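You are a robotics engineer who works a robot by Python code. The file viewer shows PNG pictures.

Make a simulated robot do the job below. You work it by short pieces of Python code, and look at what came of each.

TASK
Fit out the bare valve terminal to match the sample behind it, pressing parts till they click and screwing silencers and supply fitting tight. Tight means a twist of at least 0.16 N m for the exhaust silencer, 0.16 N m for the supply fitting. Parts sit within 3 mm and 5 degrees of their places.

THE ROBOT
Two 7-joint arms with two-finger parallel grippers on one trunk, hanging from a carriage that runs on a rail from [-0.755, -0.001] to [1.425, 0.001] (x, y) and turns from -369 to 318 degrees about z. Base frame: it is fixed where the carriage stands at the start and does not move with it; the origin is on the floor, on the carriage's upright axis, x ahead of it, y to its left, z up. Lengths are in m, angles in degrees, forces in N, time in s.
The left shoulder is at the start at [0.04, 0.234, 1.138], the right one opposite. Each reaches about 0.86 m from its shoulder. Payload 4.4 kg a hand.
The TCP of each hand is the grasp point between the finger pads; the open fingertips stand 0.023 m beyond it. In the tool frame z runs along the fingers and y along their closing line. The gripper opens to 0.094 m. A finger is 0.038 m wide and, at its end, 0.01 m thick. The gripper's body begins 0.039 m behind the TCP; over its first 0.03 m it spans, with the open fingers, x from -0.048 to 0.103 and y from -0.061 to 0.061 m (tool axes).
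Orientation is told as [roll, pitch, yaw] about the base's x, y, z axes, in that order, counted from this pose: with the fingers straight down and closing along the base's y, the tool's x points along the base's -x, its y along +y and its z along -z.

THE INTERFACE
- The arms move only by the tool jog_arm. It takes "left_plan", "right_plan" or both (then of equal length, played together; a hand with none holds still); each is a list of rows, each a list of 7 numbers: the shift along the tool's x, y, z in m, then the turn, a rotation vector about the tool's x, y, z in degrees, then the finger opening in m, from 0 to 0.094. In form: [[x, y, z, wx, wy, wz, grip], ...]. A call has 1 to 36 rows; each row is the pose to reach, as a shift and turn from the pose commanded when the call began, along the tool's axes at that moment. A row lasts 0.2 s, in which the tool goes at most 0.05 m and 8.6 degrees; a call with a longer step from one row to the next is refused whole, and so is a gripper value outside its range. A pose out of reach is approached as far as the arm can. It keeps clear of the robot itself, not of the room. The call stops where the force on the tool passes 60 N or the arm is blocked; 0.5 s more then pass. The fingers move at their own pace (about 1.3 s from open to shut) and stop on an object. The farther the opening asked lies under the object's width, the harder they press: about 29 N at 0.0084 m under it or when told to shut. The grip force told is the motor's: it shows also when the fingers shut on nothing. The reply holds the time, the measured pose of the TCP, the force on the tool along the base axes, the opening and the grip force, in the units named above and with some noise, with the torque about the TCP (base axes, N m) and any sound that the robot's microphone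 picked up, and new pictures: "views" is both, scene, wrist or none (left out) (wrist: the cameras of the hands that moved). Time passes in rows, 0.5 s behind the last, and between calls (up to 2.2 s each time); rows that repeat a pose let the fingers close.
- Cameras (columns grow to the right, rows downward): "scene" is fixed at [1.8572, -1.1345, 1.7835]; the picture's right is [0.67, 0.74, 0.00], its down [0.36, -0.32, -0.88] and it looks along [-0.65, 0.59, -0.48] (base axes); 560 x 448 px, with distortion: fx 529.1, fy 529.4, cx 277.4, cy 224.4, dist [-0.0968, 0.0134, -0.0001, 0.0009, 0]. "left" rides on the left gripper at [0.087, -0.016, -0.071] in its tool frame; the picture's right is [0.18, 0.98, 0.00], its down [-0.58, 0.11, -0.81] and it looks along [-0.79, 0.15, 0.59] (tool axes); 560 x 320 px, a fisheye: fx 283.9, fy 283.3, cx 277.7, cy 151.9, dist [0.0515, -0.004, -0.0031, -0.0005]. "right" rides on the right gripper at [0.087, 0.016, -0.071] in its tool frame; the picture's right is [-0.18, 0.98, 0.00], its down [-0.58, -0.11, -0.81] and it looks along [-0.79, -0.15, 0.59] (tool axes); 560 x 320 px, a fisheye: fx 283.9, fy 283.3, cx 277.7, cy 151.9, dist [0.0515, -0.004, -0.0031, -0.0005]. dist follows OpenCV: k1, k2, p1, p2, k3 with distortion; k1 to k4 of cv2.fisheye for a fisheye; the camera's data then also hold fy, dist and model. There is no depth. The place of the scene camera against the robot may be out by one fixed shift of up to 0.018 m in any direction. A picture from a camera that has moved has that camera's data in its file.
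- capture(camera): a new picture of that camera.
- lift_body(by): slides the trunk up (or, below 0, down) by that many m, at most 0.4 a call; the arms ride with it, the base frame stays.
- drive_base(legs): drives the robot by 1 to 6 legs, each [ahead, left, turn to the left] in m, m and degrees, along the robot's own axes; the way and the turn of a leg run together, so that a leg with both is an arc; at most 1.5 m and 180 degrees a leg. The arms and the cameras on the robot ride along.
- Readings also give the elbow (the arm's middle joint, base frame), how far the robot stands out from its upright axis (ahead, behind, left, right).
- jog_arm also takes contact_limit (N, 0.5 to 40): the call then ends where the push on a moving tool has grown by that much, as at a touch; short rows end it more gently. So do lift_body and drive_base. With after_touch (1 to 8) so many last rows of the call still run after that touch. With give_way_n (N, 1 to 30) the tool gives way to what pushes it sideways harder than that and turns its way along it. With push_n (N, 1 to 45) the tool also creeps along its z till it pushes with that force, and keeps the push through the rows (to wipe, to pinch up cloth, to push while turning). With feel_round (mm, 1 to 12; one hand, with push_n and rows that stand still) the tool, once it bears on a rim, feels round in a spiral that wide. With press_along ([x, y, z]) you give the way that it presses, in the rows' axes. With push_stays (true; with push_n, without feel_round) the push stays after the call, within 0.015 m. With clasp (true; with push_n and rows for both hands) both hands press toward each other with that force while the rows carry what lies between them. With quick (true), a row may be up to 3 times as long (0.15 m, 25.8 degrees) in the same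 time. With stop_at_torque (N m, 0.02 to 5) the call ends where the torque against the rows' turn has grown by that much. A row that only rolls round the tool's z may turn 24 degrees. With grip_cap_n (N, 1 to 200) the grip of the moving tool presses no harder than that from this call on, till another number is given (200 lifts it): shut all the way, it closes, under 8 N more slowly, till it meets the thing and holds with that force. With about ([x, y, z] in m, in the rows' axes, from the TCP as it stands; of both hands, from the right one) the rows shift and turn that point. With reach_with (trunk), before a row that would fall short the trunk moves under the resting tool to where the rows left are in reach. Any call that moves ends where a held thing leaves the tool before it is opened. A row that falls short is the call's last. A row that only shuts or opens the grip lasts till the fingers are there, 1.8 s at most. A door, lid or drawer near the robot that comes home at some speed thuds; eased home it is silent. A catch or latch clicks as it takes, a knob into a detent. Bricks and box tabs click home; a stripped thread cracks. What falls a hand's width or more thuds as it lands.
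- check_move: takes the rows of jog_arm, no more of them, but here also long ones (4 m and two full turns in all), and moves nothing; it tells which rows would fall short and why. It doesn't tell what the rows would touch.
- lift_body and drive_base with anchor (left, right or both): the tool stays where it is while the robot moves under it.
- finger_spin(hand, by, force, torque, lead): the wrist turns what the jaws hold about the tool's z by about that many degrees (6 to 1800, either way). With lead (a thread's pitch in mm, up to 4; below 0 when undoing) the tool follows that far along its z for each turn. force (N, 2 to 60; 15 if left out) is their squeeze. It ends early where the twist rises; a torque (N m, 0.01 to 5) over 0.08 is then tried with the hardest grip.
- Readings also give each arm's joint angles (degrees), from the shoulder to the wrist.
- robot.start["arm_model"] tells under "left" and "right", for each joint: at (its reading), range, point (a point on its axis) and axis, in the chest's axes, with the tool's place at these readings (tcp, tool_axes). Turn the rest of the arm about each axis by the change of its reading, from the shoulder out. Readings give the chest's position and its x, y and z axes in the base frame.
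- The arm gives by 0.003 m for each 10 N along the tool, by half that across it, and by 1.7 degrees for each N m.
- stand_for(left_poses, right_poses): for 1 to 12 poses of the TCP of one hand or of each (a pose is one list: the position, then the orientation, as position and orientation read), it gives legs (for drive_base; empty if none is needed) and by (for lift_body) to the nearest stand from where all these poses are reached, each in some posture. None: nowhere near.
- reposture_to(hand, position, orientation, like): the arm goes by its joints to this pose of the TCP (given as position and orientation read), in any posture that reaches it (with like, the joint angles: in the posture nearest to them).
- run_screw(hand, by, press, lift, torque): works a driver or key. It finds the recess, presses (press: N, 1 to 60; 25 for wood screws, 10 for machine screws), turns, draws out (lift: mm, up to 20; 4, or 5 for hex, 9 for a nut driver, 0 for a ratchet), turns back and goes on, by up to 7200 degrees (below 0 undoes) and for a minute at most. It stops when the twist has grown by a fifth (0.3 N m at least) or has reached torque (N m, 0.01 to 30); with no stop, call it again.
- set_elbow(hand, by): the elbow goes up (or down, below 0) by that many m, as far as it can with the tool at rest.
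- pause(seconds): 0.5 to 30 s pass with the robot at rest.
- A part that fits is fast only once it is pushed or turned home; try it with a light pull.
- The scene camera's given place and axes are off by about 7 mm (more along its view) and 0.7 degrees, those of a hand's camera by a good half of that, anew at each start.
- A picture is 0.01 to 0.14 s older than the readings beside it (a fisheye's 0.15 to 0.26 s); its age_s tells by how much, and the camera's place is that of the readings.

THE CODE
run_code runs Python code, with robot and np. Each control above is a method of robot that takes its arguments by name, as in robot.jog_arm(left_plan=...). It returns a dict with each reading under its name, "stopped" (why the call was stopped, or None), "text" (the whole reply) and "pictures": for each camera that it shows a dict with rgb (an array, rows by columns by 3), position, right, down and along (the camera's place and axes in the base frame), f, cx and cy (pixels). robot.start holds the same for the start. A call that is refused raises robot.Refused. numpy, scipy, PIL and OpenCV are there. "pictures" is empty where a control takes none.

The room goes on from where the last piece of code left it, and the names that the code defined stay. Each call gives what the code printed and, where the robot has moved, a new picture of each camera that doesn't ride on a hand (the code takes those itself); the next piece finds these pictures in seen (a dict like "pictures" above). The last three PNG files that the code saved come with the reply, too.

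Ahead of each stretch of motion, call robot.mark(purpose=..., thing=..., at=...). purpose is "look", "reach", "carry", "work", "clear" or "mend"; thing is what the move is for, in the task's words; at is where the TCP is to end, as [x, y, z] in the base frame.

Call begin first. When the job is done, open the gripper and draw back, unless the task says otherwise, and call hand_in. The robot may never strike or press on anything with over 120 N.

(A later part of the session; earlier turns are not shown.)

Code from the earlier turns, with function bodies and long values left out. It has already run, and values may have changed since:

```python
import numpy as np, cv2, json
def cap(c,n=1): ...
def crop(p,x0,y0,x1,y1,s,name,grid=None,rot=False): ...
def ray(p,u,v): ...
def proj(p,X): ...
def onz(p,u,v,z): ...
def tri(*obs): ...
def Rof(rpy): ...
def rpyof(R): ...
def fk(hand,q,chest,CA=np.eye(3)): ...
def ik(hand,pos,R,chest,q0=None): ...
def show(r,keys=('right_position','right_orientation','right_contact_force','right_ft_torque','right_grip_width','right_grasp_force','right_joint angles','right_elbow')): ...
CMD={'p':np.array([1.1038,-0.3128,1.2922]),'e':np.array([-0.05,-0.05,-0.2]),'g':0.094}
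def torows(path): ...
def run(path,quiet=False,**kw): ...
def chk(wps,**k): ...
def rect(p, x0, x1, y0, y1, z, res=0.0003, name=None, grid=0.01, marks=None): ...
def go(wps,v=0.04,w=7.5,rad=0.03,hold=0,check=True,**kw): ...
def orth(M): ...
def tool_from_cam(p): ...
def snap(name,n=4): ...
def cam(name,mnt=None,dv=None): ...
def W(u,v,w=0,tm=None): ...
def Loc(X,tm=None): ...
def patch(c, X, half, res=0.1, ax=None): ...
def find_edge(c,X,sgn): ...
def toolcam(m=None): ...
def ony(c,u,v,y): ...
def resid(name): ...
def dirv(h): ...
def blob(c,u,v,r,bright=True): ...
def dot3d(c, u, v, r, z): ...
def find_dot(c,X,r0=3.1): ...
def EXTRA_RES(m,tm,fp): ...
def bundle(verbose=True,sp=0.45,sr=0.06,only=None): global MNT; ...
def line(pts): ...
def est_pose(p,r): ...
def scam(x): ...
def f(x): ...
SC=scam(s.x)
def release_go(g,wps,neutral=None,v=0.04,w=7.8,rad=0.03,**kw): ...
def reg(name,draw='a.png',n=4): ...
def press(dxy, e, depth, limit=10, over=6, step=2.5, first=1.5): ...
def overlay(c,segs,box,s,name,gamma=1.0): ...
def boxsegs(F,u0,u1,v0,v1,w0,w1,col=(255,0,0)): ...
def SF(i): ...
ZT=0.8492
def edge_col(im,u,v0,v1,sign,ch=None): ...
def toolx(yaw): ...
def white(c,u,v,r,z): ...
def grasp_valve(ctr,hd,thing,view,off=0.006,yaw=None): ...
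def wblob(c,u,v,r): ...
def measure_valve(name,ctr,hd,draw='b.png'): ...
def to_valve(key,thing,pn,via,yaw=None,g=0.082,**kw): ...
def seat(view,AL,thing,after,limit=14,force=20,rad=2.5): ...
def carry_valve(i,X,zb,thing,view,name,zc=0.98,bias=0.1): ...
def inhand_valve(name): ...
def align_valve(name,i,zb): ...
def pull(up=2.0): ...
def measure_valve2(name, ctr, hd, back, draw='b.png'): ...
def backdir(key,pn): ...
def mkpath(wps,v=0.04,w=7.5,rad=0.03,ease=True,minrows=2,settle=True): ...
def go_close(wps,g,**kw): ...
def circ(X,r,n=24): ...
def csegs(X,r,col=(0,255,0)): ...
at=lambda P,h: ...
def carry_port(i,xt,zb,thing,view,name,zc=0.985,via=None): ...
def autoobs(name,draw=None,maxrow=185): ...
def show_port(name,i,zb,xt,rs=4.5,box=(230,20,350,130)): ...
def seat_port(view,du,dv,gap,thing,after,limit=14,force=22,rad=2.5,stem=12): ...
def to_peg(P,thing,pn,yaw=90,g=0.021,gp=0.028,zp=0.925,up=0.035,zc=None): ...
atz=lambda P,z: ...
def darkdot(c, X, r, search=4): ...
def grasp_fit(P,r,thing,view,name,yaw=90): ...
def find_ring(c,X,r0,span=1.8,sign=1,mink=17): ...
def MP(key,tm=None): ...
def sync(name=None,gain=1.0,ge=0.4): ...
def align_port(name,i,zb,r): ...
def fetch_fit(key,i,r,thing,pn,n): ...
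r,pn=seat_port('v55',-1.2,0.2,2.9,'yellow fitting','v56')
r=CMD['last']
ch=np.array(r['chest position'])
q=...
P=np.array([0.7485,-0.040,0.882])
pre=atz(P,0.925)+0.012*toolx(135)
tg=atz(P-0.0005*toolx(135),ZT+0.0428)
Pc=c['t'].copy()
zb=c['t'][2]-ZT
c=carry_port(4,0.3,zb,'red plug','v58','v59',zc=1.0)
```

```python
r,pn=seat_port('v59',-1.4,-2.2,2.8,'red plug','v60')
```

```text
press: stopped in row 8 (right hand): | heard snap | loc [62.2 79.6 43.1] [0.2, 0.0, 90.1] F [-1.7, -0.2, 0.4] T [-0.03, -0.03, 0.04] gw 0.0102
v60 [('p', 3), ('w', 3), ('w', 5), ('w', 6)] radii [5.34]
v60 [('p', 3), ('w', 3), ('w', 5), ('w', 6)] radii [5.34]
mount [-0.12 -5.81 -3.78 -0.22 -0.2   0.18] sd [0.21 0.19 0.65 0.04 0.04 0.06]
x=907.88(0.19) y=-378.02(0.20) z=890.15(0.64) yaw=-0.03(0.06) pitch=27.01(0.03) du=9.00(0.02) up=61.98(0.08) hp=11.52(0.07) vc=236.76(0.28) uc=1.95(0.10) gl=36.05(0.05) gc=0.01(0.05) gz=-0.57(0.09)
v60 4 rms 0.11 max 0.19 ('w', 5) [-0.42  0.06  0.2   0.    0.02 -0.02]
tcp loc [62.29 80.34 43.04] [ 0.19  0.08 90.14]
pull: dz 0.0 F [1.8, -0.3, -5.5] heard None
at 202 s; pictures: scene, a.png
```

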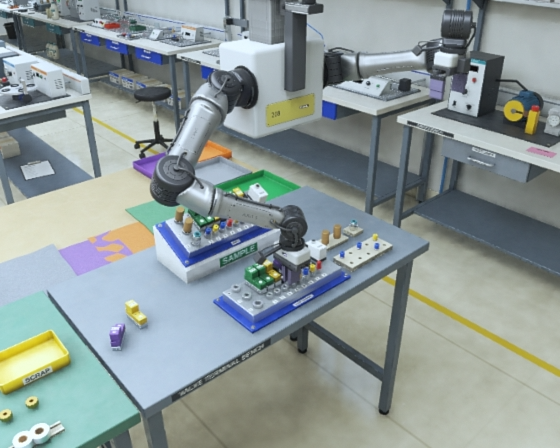

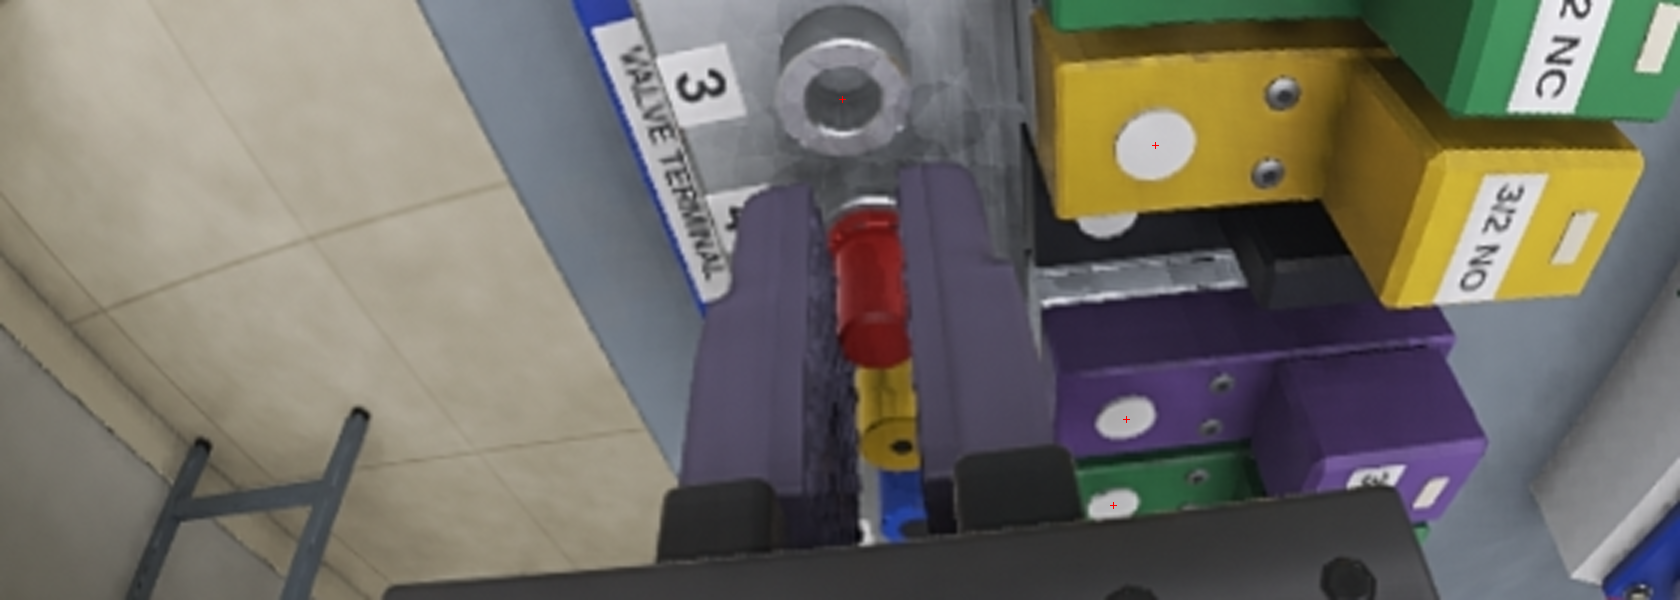

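```python
AP,zb=fetch_fit('B2',3,4.0,'blue push-in fitting',pn,61)
```

```text
stopped: None t 206.1
position=[0.9386, 0.0174, 0.9255]; orientation=[-0.3, 0.0, 90.1]; contact_force=[-0.1, 0.0, -0.1]; ft_torque=[0.0, 0.0, 0.0]; grip_width=0.0276; grasp_force=0.1; joint angles=[54.1, 15.1, -91.7, 98.9, 53.6, -85.0, -4.2]; elbow=[0.8896, -0.3013, 1.1348]
EXTRA {"right joints allow a turn about the tool's z of": [220.0, -180.0]}
  meas-cmd mm [-0.2  0.6  0.5]
top [0.94   0.0261 0.8864] 3.86 vs [ 1.2 -0.6  0. ]
stopped: None t 207.7
position=[0.9391, 0.026, 0.8934]; orientation=[0.2, -0.4, 89.9]; contact_force=[-0.4, -0.1, 0.7]; ft_torque=[-0.06, 0.02, 0.02]; grip_width=0.0143; grasp_force=28.9; joint angles=[51.8, 13.1, -92.7, 93.3, 52.0, -81.6, -6.3]; elbow=[0.8809, -0.2923, 1.1199]
EXTRA {"right joints allow a turn about the tool's z of": [220.0, -180.0]}
  meas-cmd mm [-0.9 -0.1 -0.4]
in hand [-0.51  0.25  6.85] 3.93 zb 0.039947297224501285
stopped: None t 211.2
position=[0.9706, -0.3253, 0.9458]; orientation=[-0.1, 0.2, 90.1]; contact_force=[0.5, -0.1, 0.5]; ft_torque=[-0.01, -0.02, 0.02]; grip_width=0.0144; grasp_force=28.5; joint angles=[55.3, 60.5, -87.4, 108.7, 63.7, -70.0, -37.7]; elbow=[0.7626, -0.5422, 1.23]
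EXTRA {"right joints allow a turn about the tool's z of": [220.0, -140.0]}
  meas-cmd mm [ 0.5 -0.8  0.7]
v63 [('p', 2), ('w', 2), ('w', 3)] radii [5.34]
v63 [('p', 2), ('w', 2), ('w', 3)] radii [5.32]
mount [-0.1  -5.81 -3.8  -0.22 -0.2   0.16] sd [0.21 0.19 0.65 0.04 0.04 0.06]
x=907.91(0.19) y=-378.03(0.20) z=890.17(0.64) yaw=-0.02(0.06) pitch=27.01(0.03) du=9.00(0.02) up=62.00(0.08) hp=11.52(0.07) vc=236.78(0.27) uc=1.96(0.10) gl=36.05(0.05) gc=0.01(0.05) gz=-0.57(0.09)
v63 3 rms 0.15 max 0.23 ('p', 2) [-0.51 -0.21 -0.48  0.    0.01 -0.01]
tcp loc [61.97 53.14 55.16] [-0.04  0.23 90.11]
in hand [-0.44  0.12  6.85] 3.86 du,dv,gap 0.23 0.2 3.69
stem-hole [-0.   -0.61  3.69]
at 211 s; pictures: scene, c.png, a.png, b.png
```

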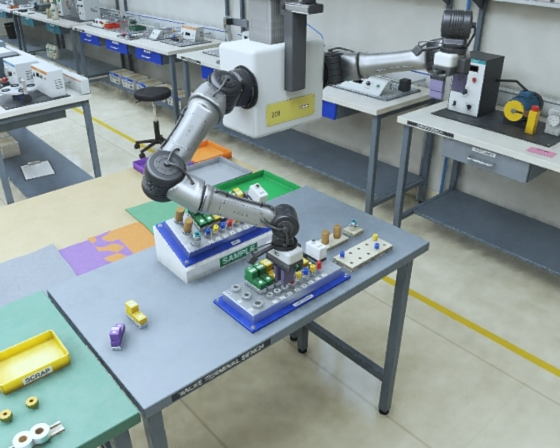

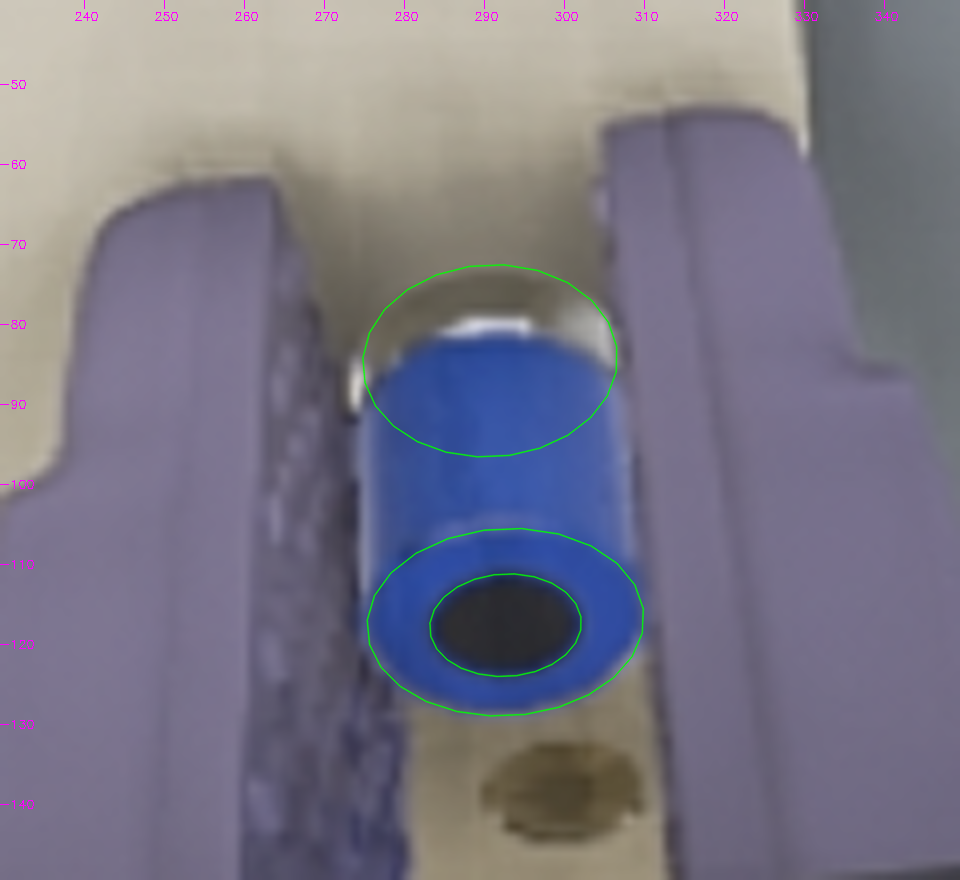

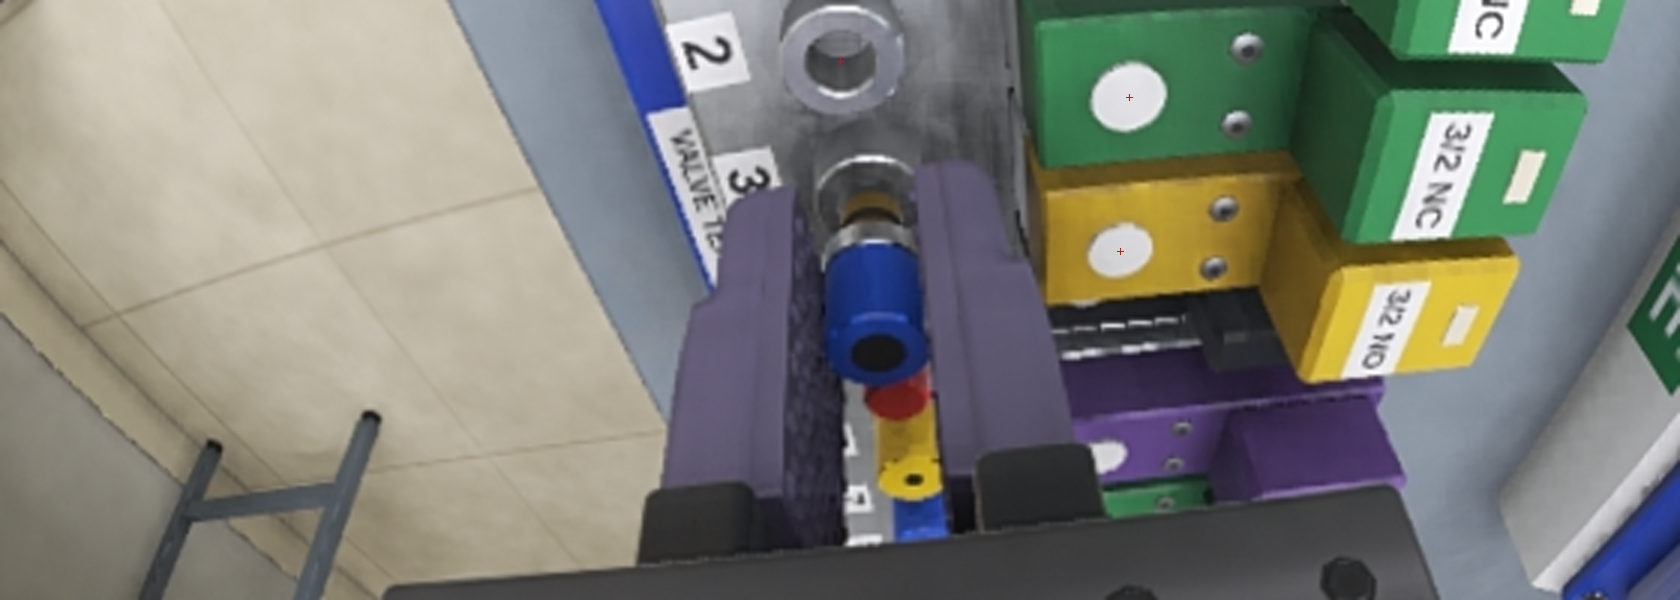

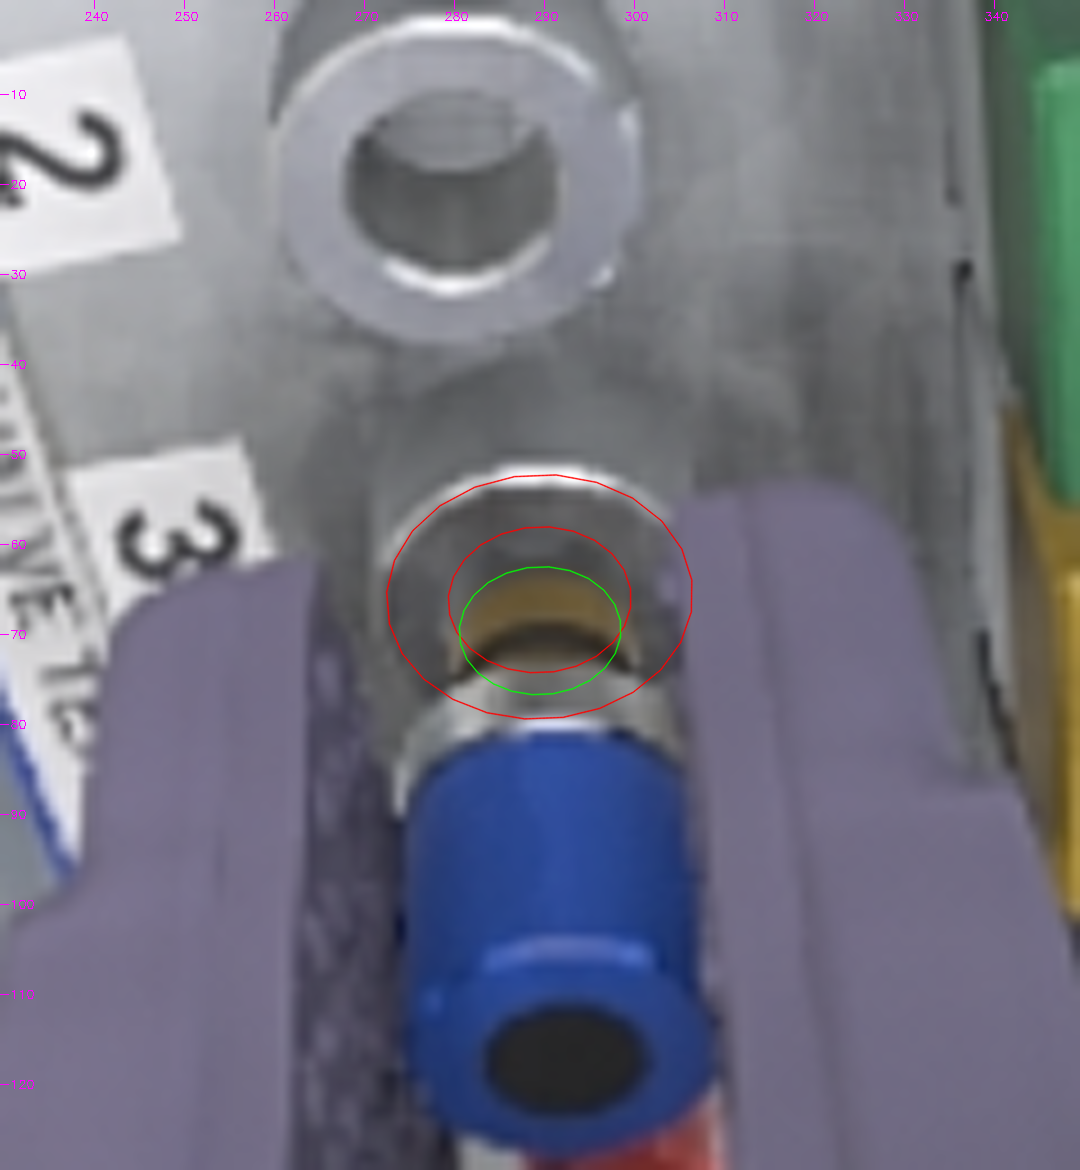

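```python
r,pn=seat_port('v63',AP[0],AP[1]+0.3,AP[2],'blue push-in fitting','v64')
```

```text
press: stopped in row 8 (right hand): | heard snap | loc [62.1 54.9 40.6] [0.0, 0.1, 90.1] F [0.0, 0.5, 0.9] T [0.1, 0.03, -0.03] gw 0.0144
v64 [('p', 2), ('w', 2), ('w', 3)] radii [5.38]
v64 [('p', 2), ('w', 2), ('w', 3)] radii [5.35]
mount [-0.09 -5.82 -3.79 -0.22 -0.21  0.16] sd [0.21 0.19 0.65 0.04 0.04 0.06]
x=907.93(0.19) y=-378.02(0.20) z=890.20(0.64) yaw=-0.01(0.06) pitch=27.01(0.03) du=9.00(0.02) up=62.00(0.08) hp=11.51(0.07) vc=236.76(0.27) uc=1.96(0.10) gl=36.05(0.05) gc=0.01(0.05) gz=-0.57(0.09)
v64 3 rms 0.15 max 0.24 ('w', 3) [-0.09 -0.21 -0.63  0.01 -0.    0.  ]
tcp loc [62.23 54.26 39.15] [ 0.    0.09 90.11]
pull: dz 0.0 F [1.9, 0.2, -6.6] heard None
at 214 s; pictures: scene, a.png
```

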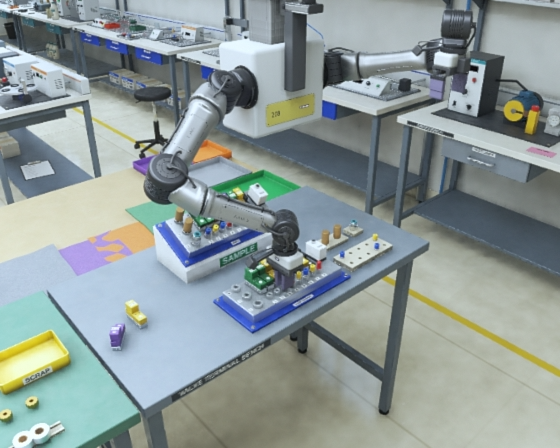

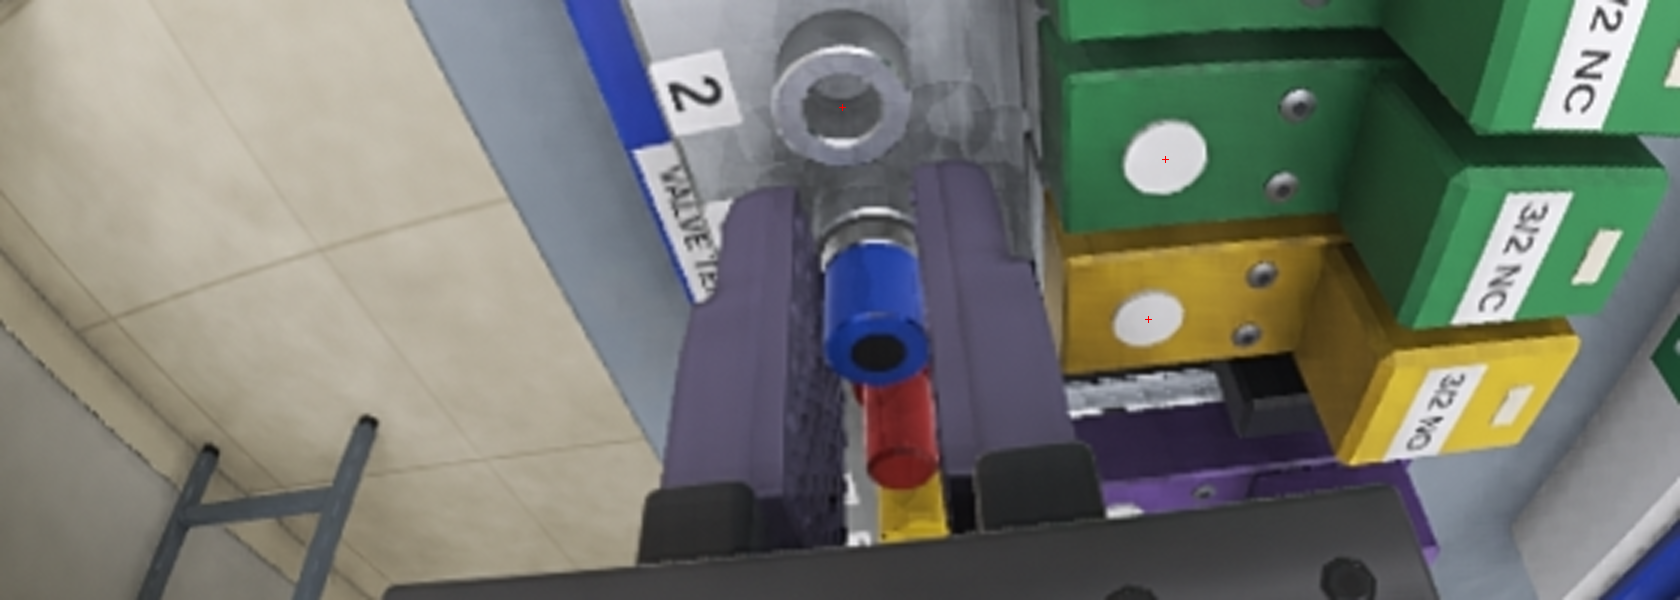

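```python
AP,zb=fetch_fit('Yc',2,2.0,'yellow push-in fitting',pn,65)
```

```text
stopped: None t 218.4
position=[0.9391, 0.0965, 0.9233]; orientation=[0.3, 0.0, 90.0]; contact_force=[0.3, -0.1, 0.7]; ft_torque=[0.0, -0.03, -0.01]; grip_width=0.0276; grasp_force=0.0; joint angles=[53.3, 3.2, -90.8, 87.5, 53.8, -86.0, -4.4]; elbow=[0.8906, -0.2274, 1.1269]
EXTRA {"right joints allow a turn about the tool's z of": [200.0, -180.0]}
  meas-cmd mm [-0.1  0.2 -1.7]
top [0.939  0.1066 0.8864] 1.82 vs [-0.2  0.3  0. ]
stopped: None t 220.3
position=[0.9401, 0.1062, 0.8946]; orientation=[0.0, -0.2, 90.0]; contact_force=[-0.5, 0.2, 0.0]; ft_torque=[-0.02, 0.0, 0.01]; grip_width=0.0143; grasp_force=28.9; joint angles=[51.2, 1.1, -92.0, 82.1, 51.8, -82.6, -6.0]; elbow=[0.8783, -0.2107, 1.1168]
EXTRA {"right joints allow a turn about the tool's z of": [190.0, -180.0]}
  meas-cmd mm [ 1.1 -0.4  0.8]
in hand [-0.07  0.18  7.7 ] 1.88 zb 0.040801304917623335
stopped: None t 224.2
position=[0.9688, -0.3522, 0.947]; orientation=[0.0, 0.3, 90.0]; contact_force=[-0.7, -0.2, 0.6]; ft_torque=[0.01, 0.01, -0.01]; grip_width=0.0143; grasp_force=29.8; joint angles=[54.6, 63.3, -86.4, 107.6, 65.1, -68.9, -41.6]; elbow=[0.7484, -0.5529, 1.2388]
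EXTRA {"right joints allow a turn about the tool's z of": [220.0, -130.0]}
  meas-cmd mm [-1.3 -1.1  1. ]
v67 [('p', 1), ('w', 1), ('w', 2), ('w', 3)] radii [5.29]
v67 [('p', 1), ('w', 1), ('w', 2), ('w', 3)] radii [5.3]
mount [-0.09 -5.83 -3.79 -0.21 -0.21  0.15] sd [0.2  0.19 0.64 0.04 0.04 0.06]
x=907.94(0.18) y=-378.02(0.20) z=890.20(0.64) yaw=-0.01(0.06) pitch=27.01(0.03) du=9.00(0.02) up=62.00(0.07) hp=11.50(0.07) vc=236.76(0.27) uc=1.96(0.10) gl=36.05(0.05) gc=0.01(0.05) gz=-0.57(0.09)
v67 4 rms 0.12 max 0.24 ('w', 1) [-0.24 -0.01  0.17  0.   -0.    0.  ]
tcp loc [61.13 26.1  56.53] [ 0.02  0.34 90.02]
in hand [-0.1   0.16  7.7 ] 1.89 du,dv,gap 1.08 0.56 4.22
stem-hole [-0.89 -1.06  4.22]
at 224 s; pictures: scene, c.png, a.png, b.png
```

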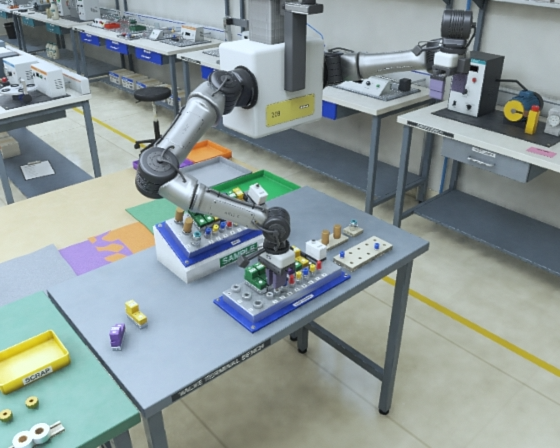

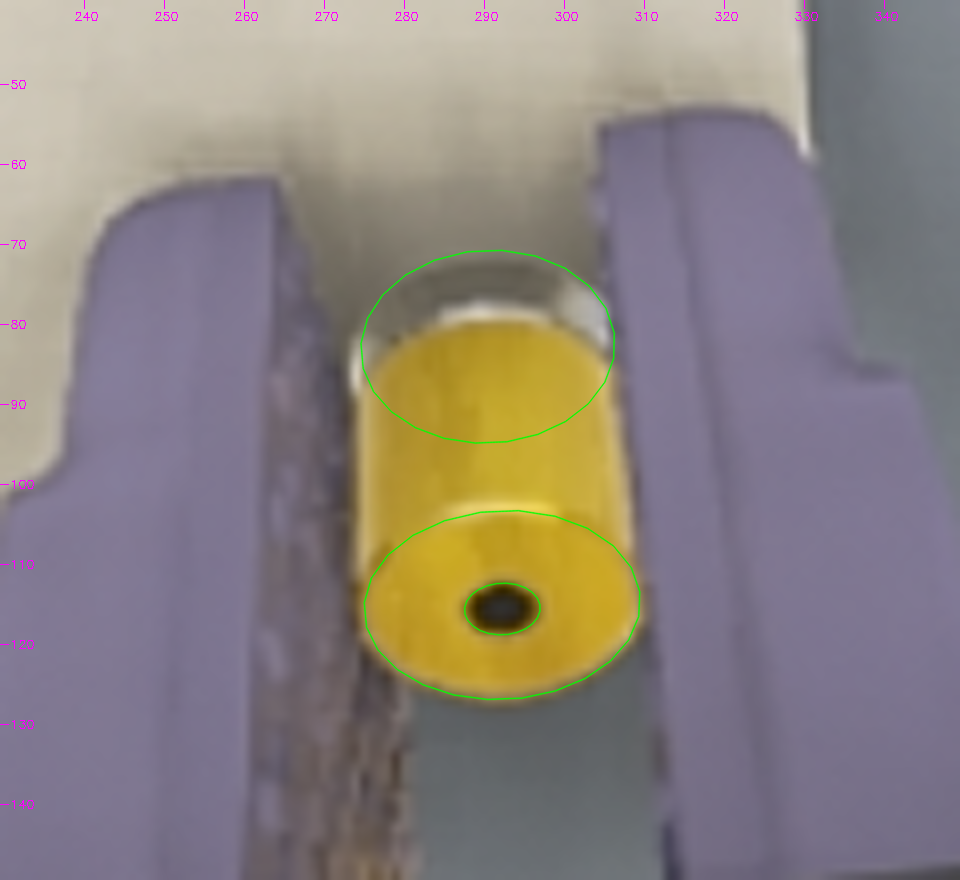

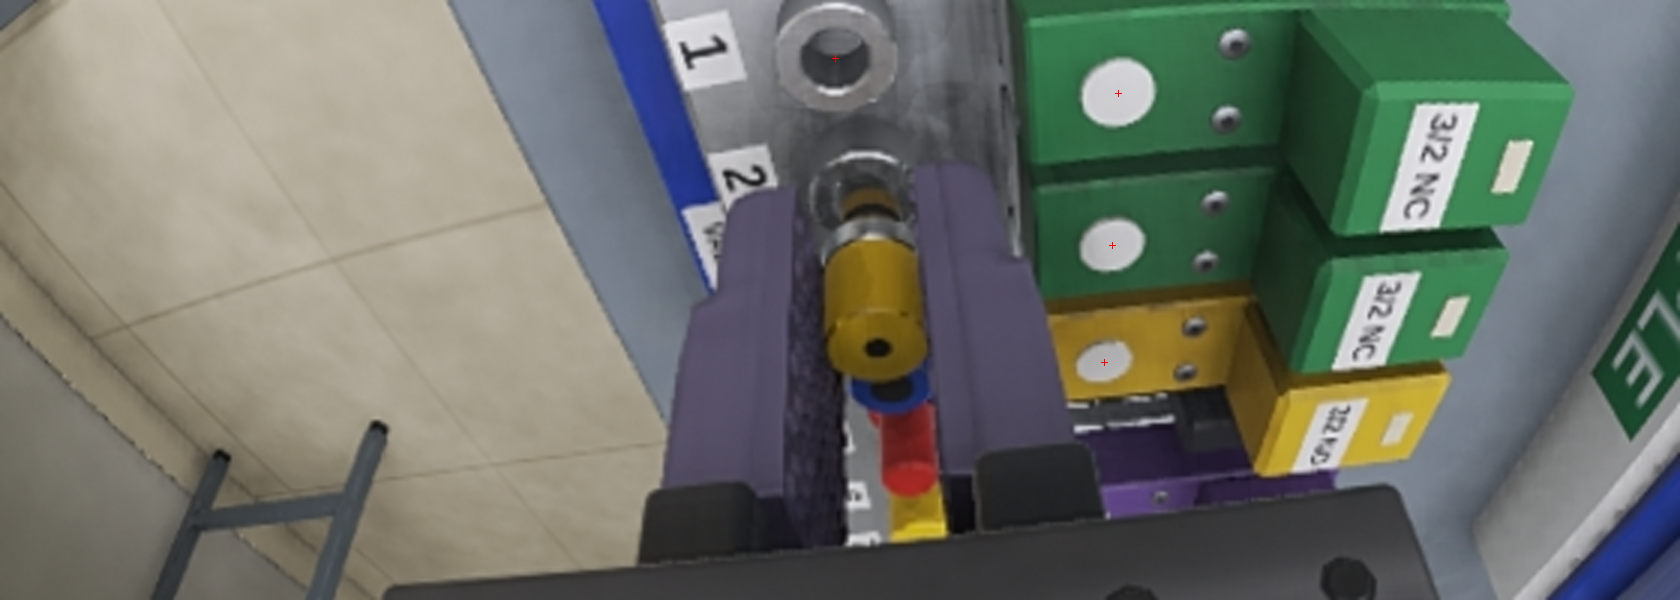

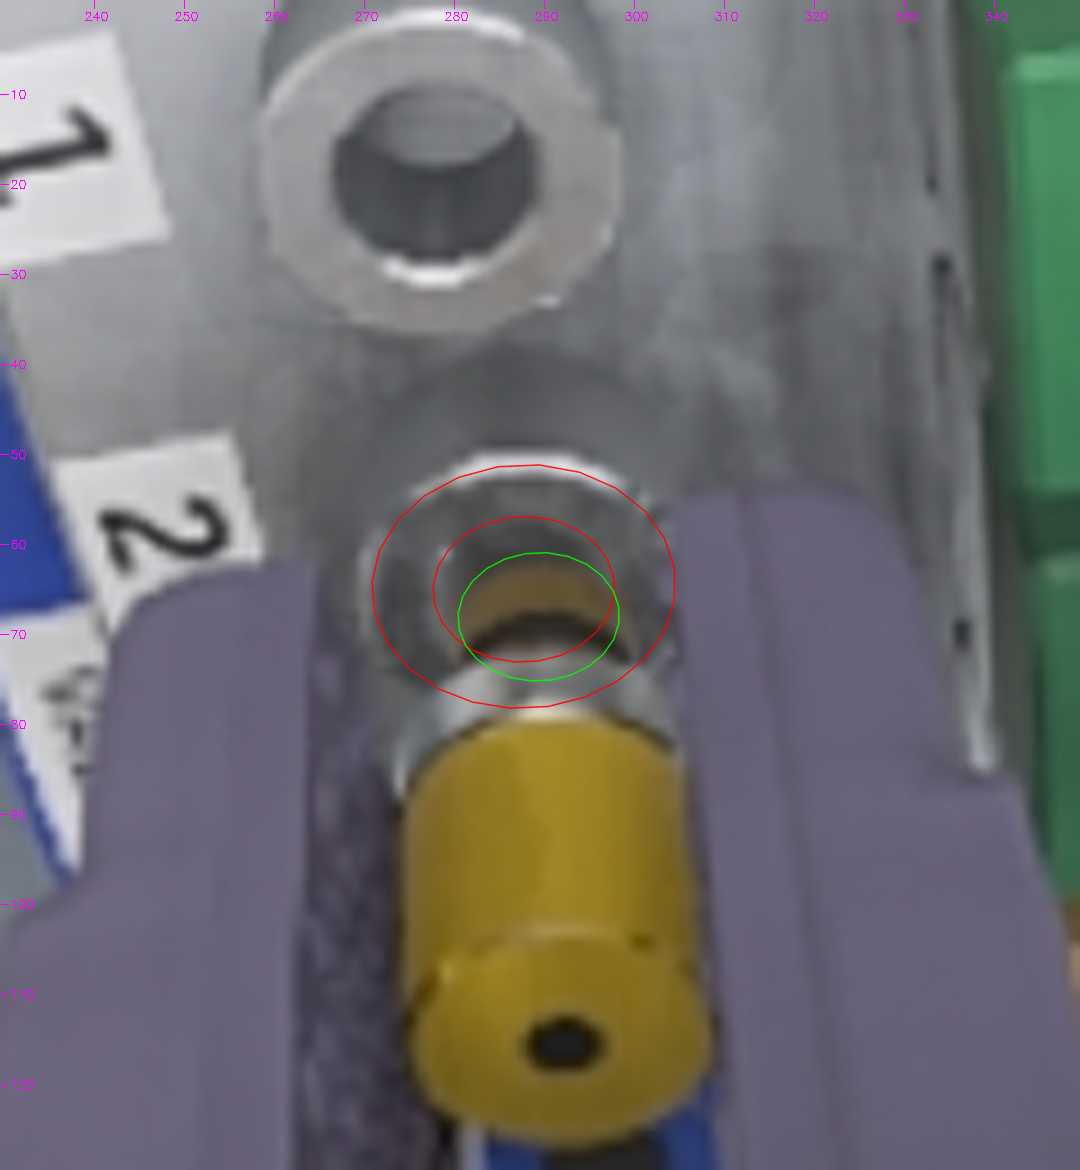

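```python
r,pn=seat_port('v67',AP[0],AP[1]+0.25,AP[2],'yellow push-in fitting','v68')
```

```text
press: stopped in row 9 (right hand): | heard snap | loc [62.5 28.5 39.8] [0.0, -0.3, 90.0] F [-0.3, -0.4, 0.9] T [-0.01, 0.0, -0.03] gw 0.0143
v68 [('p', 1), ('w', 1), ('w', 2), ('w', 3)] radii [5.35]
v68 [('p', 1), ('w', 1), ('w', 2), ('w', 3)] radii [5.32]
mount [-0.08 -5.85 -3.79 -0.21 -0.21  0.14] sd [0.2  0.18 0.64 0.03 0.04 0.06]
x=907.99(0.18) y=-377.99(0.19) z=890.22(0.64) yaw=0.01(0.06) pitch=27.01(0.03) du=9.00(0.02) up=62.00(0.07) hp=11.50(0.07) vc=236.71(0.26) uc=1.96(0.10) gl=36.04(0.05) gc=0.01(0.05) gz=-0.57(0.09)
v68 4 rms 0.15 max 0.31 ('w', 1) [-0.38 -0.66 -0.43  0.    0.   -0.01]
tcp loc [62.24 27.44 39.62] [-0.   -0.22 90.05]
pull: dz 0.0 F [0.6, 0.8, -4.7] heard None
at 227 s; pictures: scene, a.png
```

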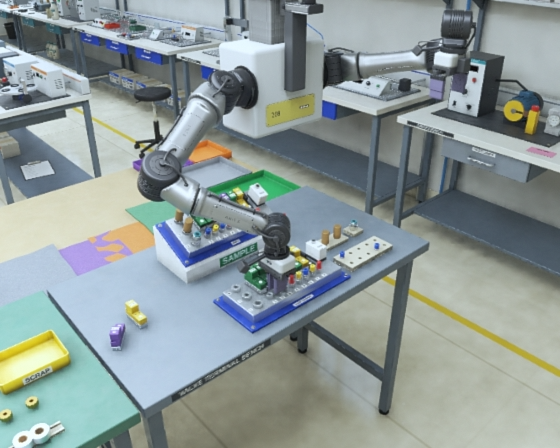

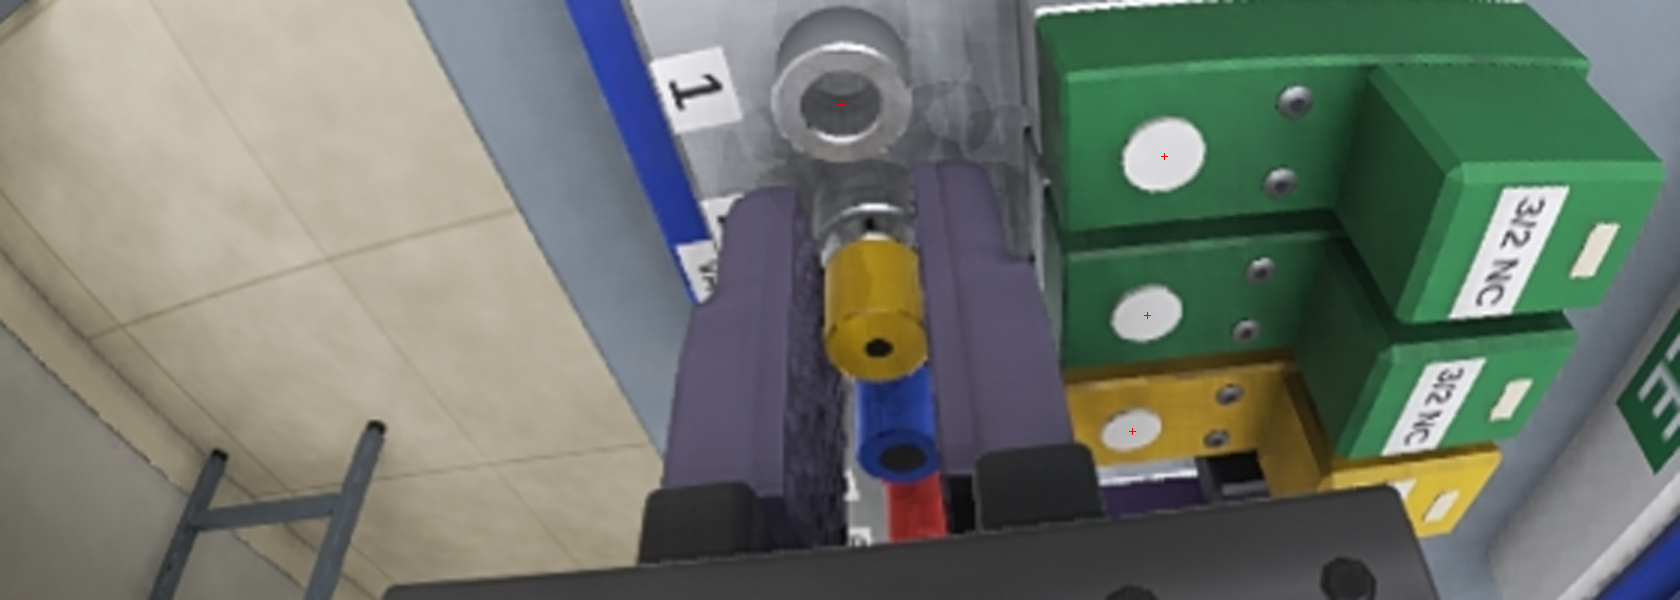

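```python
AP,zb=fetch_fit('B4',1,4.0,'blue push-in fitting',pn,69)
```

```text
stopped: None t 231.0
position=[0.9801, 0.0547, 0.9262]; orientation=[-0.1, 0.0, 89.9]; contact_force=[0.1, 0.3, -0.1]; ft_torque=[-0.01, 0.01, 0.01]; grip_width=0.0276; grasp_force=0.2; joint angles=[55.1, 8.2, -89.1, 86.8, 55.6, -84.3, -10.0]; elbow=[0.8958, -0.2571, 1.1347]
EXTRA {"right joints allow a turn about the tool's z of": [220.0, -170.0]}
  meas-cmd mm [ 0.6 -2.   1.2]
top [0.979  0.0655 0.8864] 3.84 vs [-0.5 -1.2  0. ]
stopped: None t 232.9
position=[0.9794, 0.065, 0.8951]; orientation=[0.0, 0.1, 89.9]; contact_force=[1.3, -0.2, 0.8]; ft_torque=[0.01, -0.01, 0.03]; grip_width=0.0138; grasp_force=29.1; joint angles=[53.0, 5.7, -90.2, 81.2, 53.9, -81.3, -11.7]; elbow=[0.8867, -0.2403, 1.1272]
EXTRA {"right joints allow a turn about the tool's z of": [220.0, -170.0]}
  meas-cmd mm [ 0.4 -0.5  1.3]
in hand [-0.37  0.14  8.37] 3.9 zb 0.04147396514705924
Traceback (most recent call last):
  File "code103", line 1, in <module>
    AP,zb=fetch_fit('B4',1,4.0,'blue push-in fitting',pn,69)
          ~~~~~~~~~^^^^^^^^^^^^^^^^^^^^^^^^^^^^^^^^^^^^^^^^^
  File "code92", line 6, in fetch_fit
    Xt,zb=grasp_fit(P,r,thing,f'v{n}',f'v{n+1}'); assert 0.0138<CMD['last']['right_grip_width']<0.0152
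                                                         ^^^^^^^^^^^^^^^^^^^^^^^^^^^^^^^^^^^^^^^^^^^^^
AssertionError
at 233 s; pictures: scene, c.png
```

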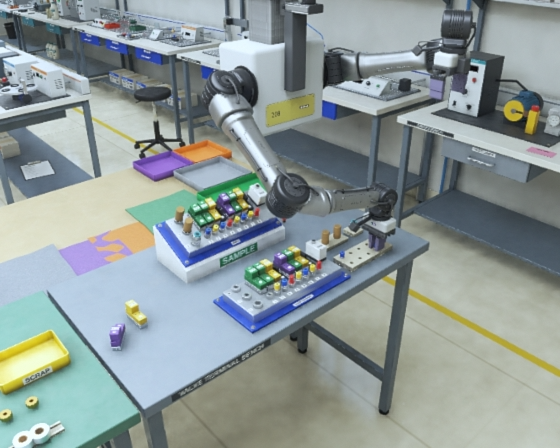

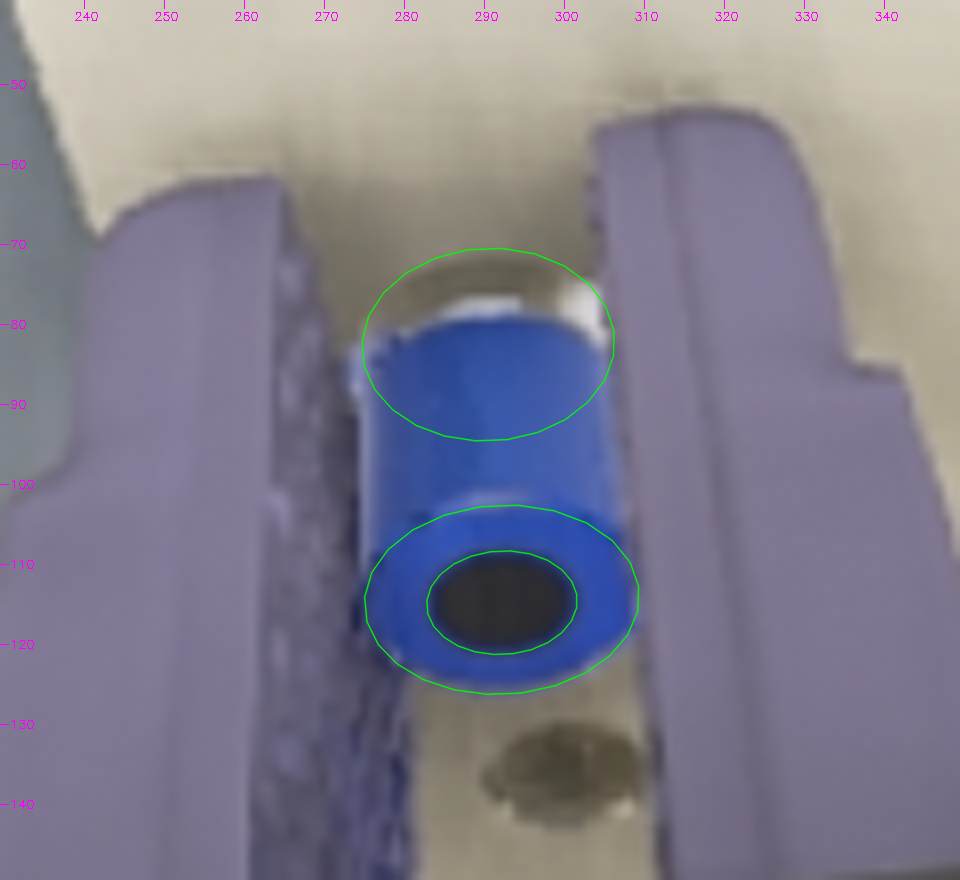

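```python
zb=0.04147
c=carry_port(1,-0.37,zb,'blue push-in fitting','v70','v71',zc=0.98)
AP=align_port('v71',1,zb,4.0)
```

```text
stopped: None t 236.8
position=[0.9694, -0.3782, 0.946]; orientation=[-0.1, 0.0, 89.9]; contact_force=[0.6, -0.6, 0.0]; ft_torque=[-0.02, -0.03, 0.02]; grip_width=0.0138; grasp_force=28.6; joint angles=[52.4, 65.6, -83.7, 105.6, 66.4, -67.5, -46.2]; elbow=[0.7342, -0.5622, 1.2456]
EXTRA {"right joints allow a turn about the tool's z of": [220.0, -130.0]}
  meas-cmd mm [-0.8  0.2 -0.7]
v71 [('w', 1), ('w', 2)] radii []
v71 [('w', 1), ('w', 2)] radii []
mount [-0.07 -5.88 -3.79 -0.21 -0.21  0.12] sd [0.2  0.18 0.64 0.03 0.04 0.06]
x=908.05(0.18) y=-377.98(0.19) z=890.23(0.64) yaw=0.03(0.06) pitch=27.01(0.03) du=9.00(0.02) up=62.00(0.07) hp=11.50(0.07) vc=236.70(0.26) uc=1.96(0.10) gl=36.04(0.05) gc=0.01(0.05) gz=-0.57(0.09)
v71 2 rms 0.17 max 0.24 ('w', 1) [-0.65 -0.34 -0.1  -0.    0.01  0.01]
tcp loc [61.88 -0.95 55.56] [-0.09  0.03 89.93]
in hand [-0.28  0.33  8.37] 3.88 du,dv,gap 0.33 0.41 2.59
stem-hole [-0.06 -0.69  2.59]
at 237 s; pictures: scene, a.png, b.png
```

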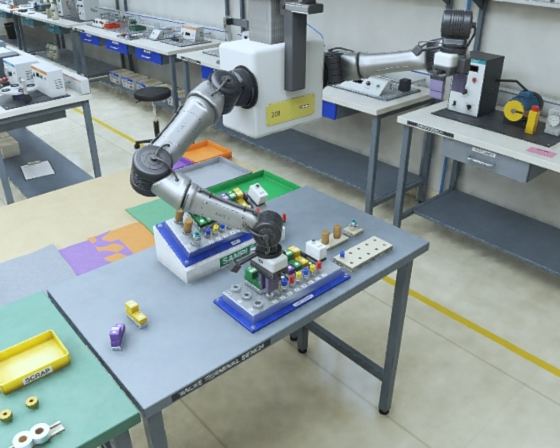

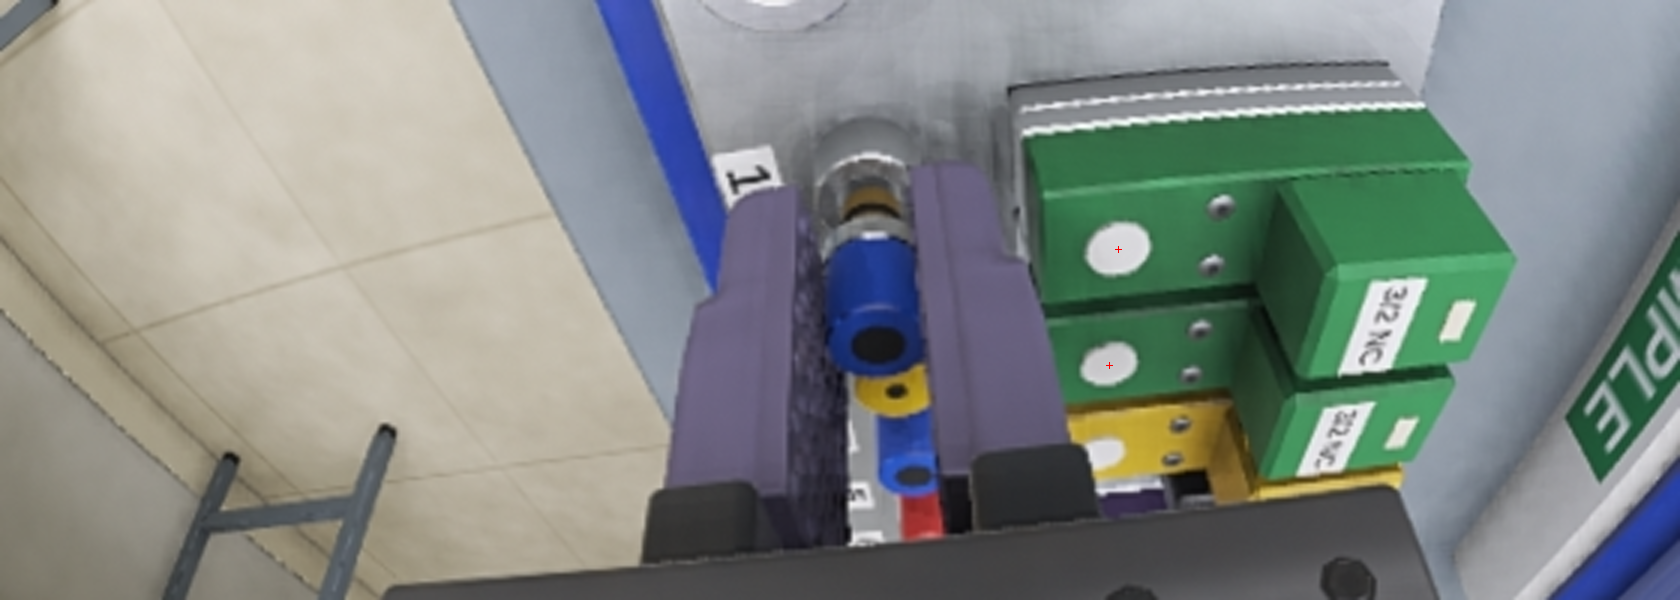

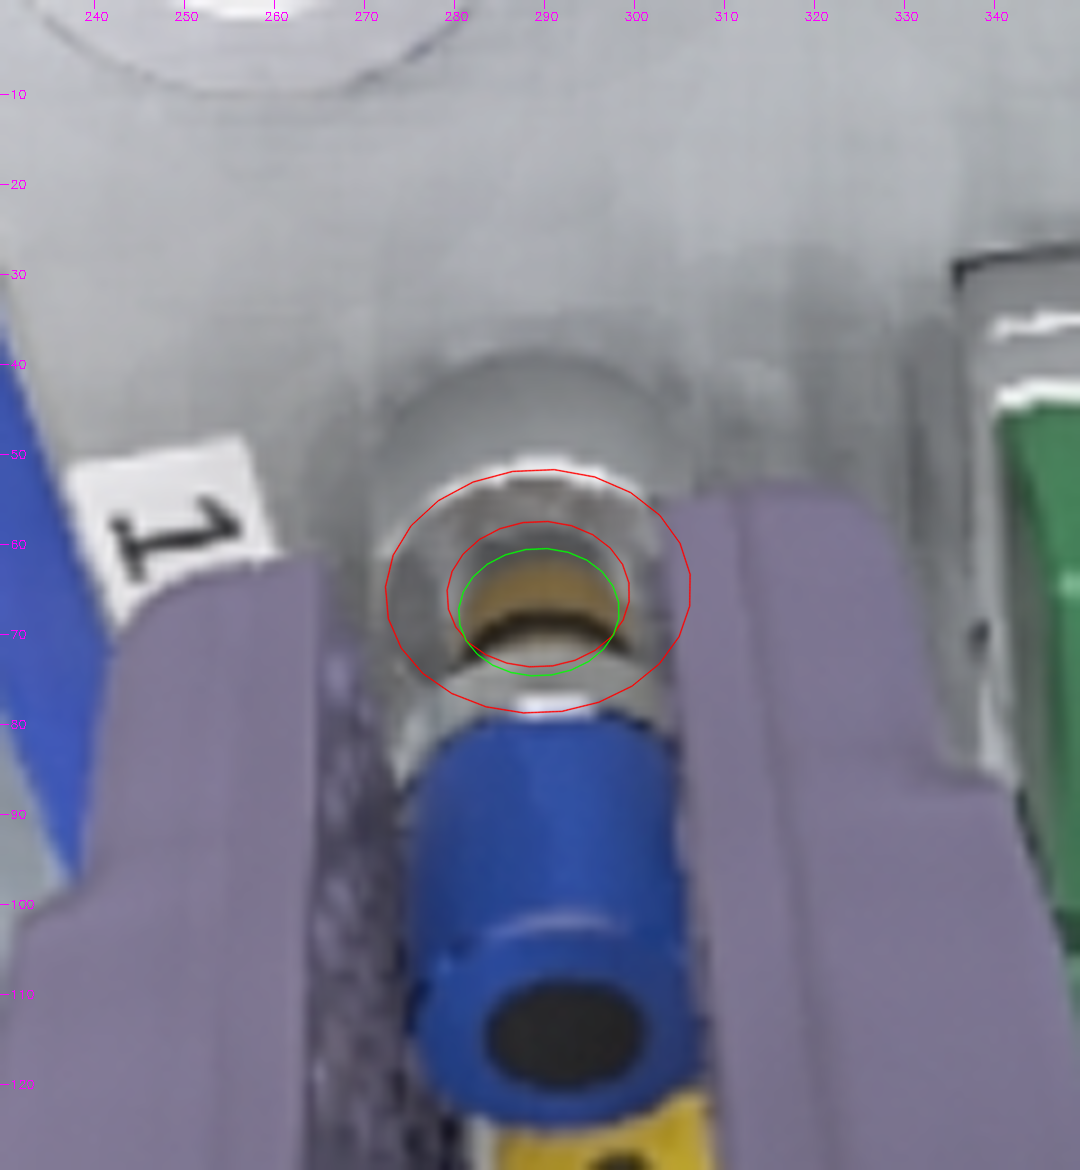

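```python
r,pn=seat_port('v71',AP[0],AP[1]+0.1,AP[2],'blue push-in fitting','v72')
```

```text
press: stopped in row 8 (right hand): | heard snap | loc [62.2  1.  41.3] [0.0, 0.0, 89.9] F [-1.3, -0.1, 0.3] T [-0.02, 0.02, 0.01] gw 0.0138
v72 [('w', 1), ('w', 2)] radii []
v72 [('w', 1), ('w', 2)] radii []
mount [-0.07 -5.9  -3.79 -0.21 -0.21  0.1 ] sd [0.2  0.18 0.64 0.03 0.04 0.06]
x=908.08(0.18) y=-377.97(0.19) z=890.25(0.64) yaw=0.04(0.06) pitch=27.00(0.03) du=9.00(0.02) up=62.00(0.07) hp=11.49(0.07) vc=236.67(0.26) uc=1.95(0.10) gl=36.04(0.05) gc=0.01(0.05) gz=-0.57(0.09)
v72 2 rms 0.1 max 0.14 ('w', 1) [-0.38 -0.35 -0.27 -0.   -0.    0.01]
tcp loc [62.24 -0.1  40.8 ] [-0.05  0.03 89.94]
pull: dz 0.0 F [1.5, -1.5, -5.8] heard None
at 239 s; pictures: scene, a.png
```

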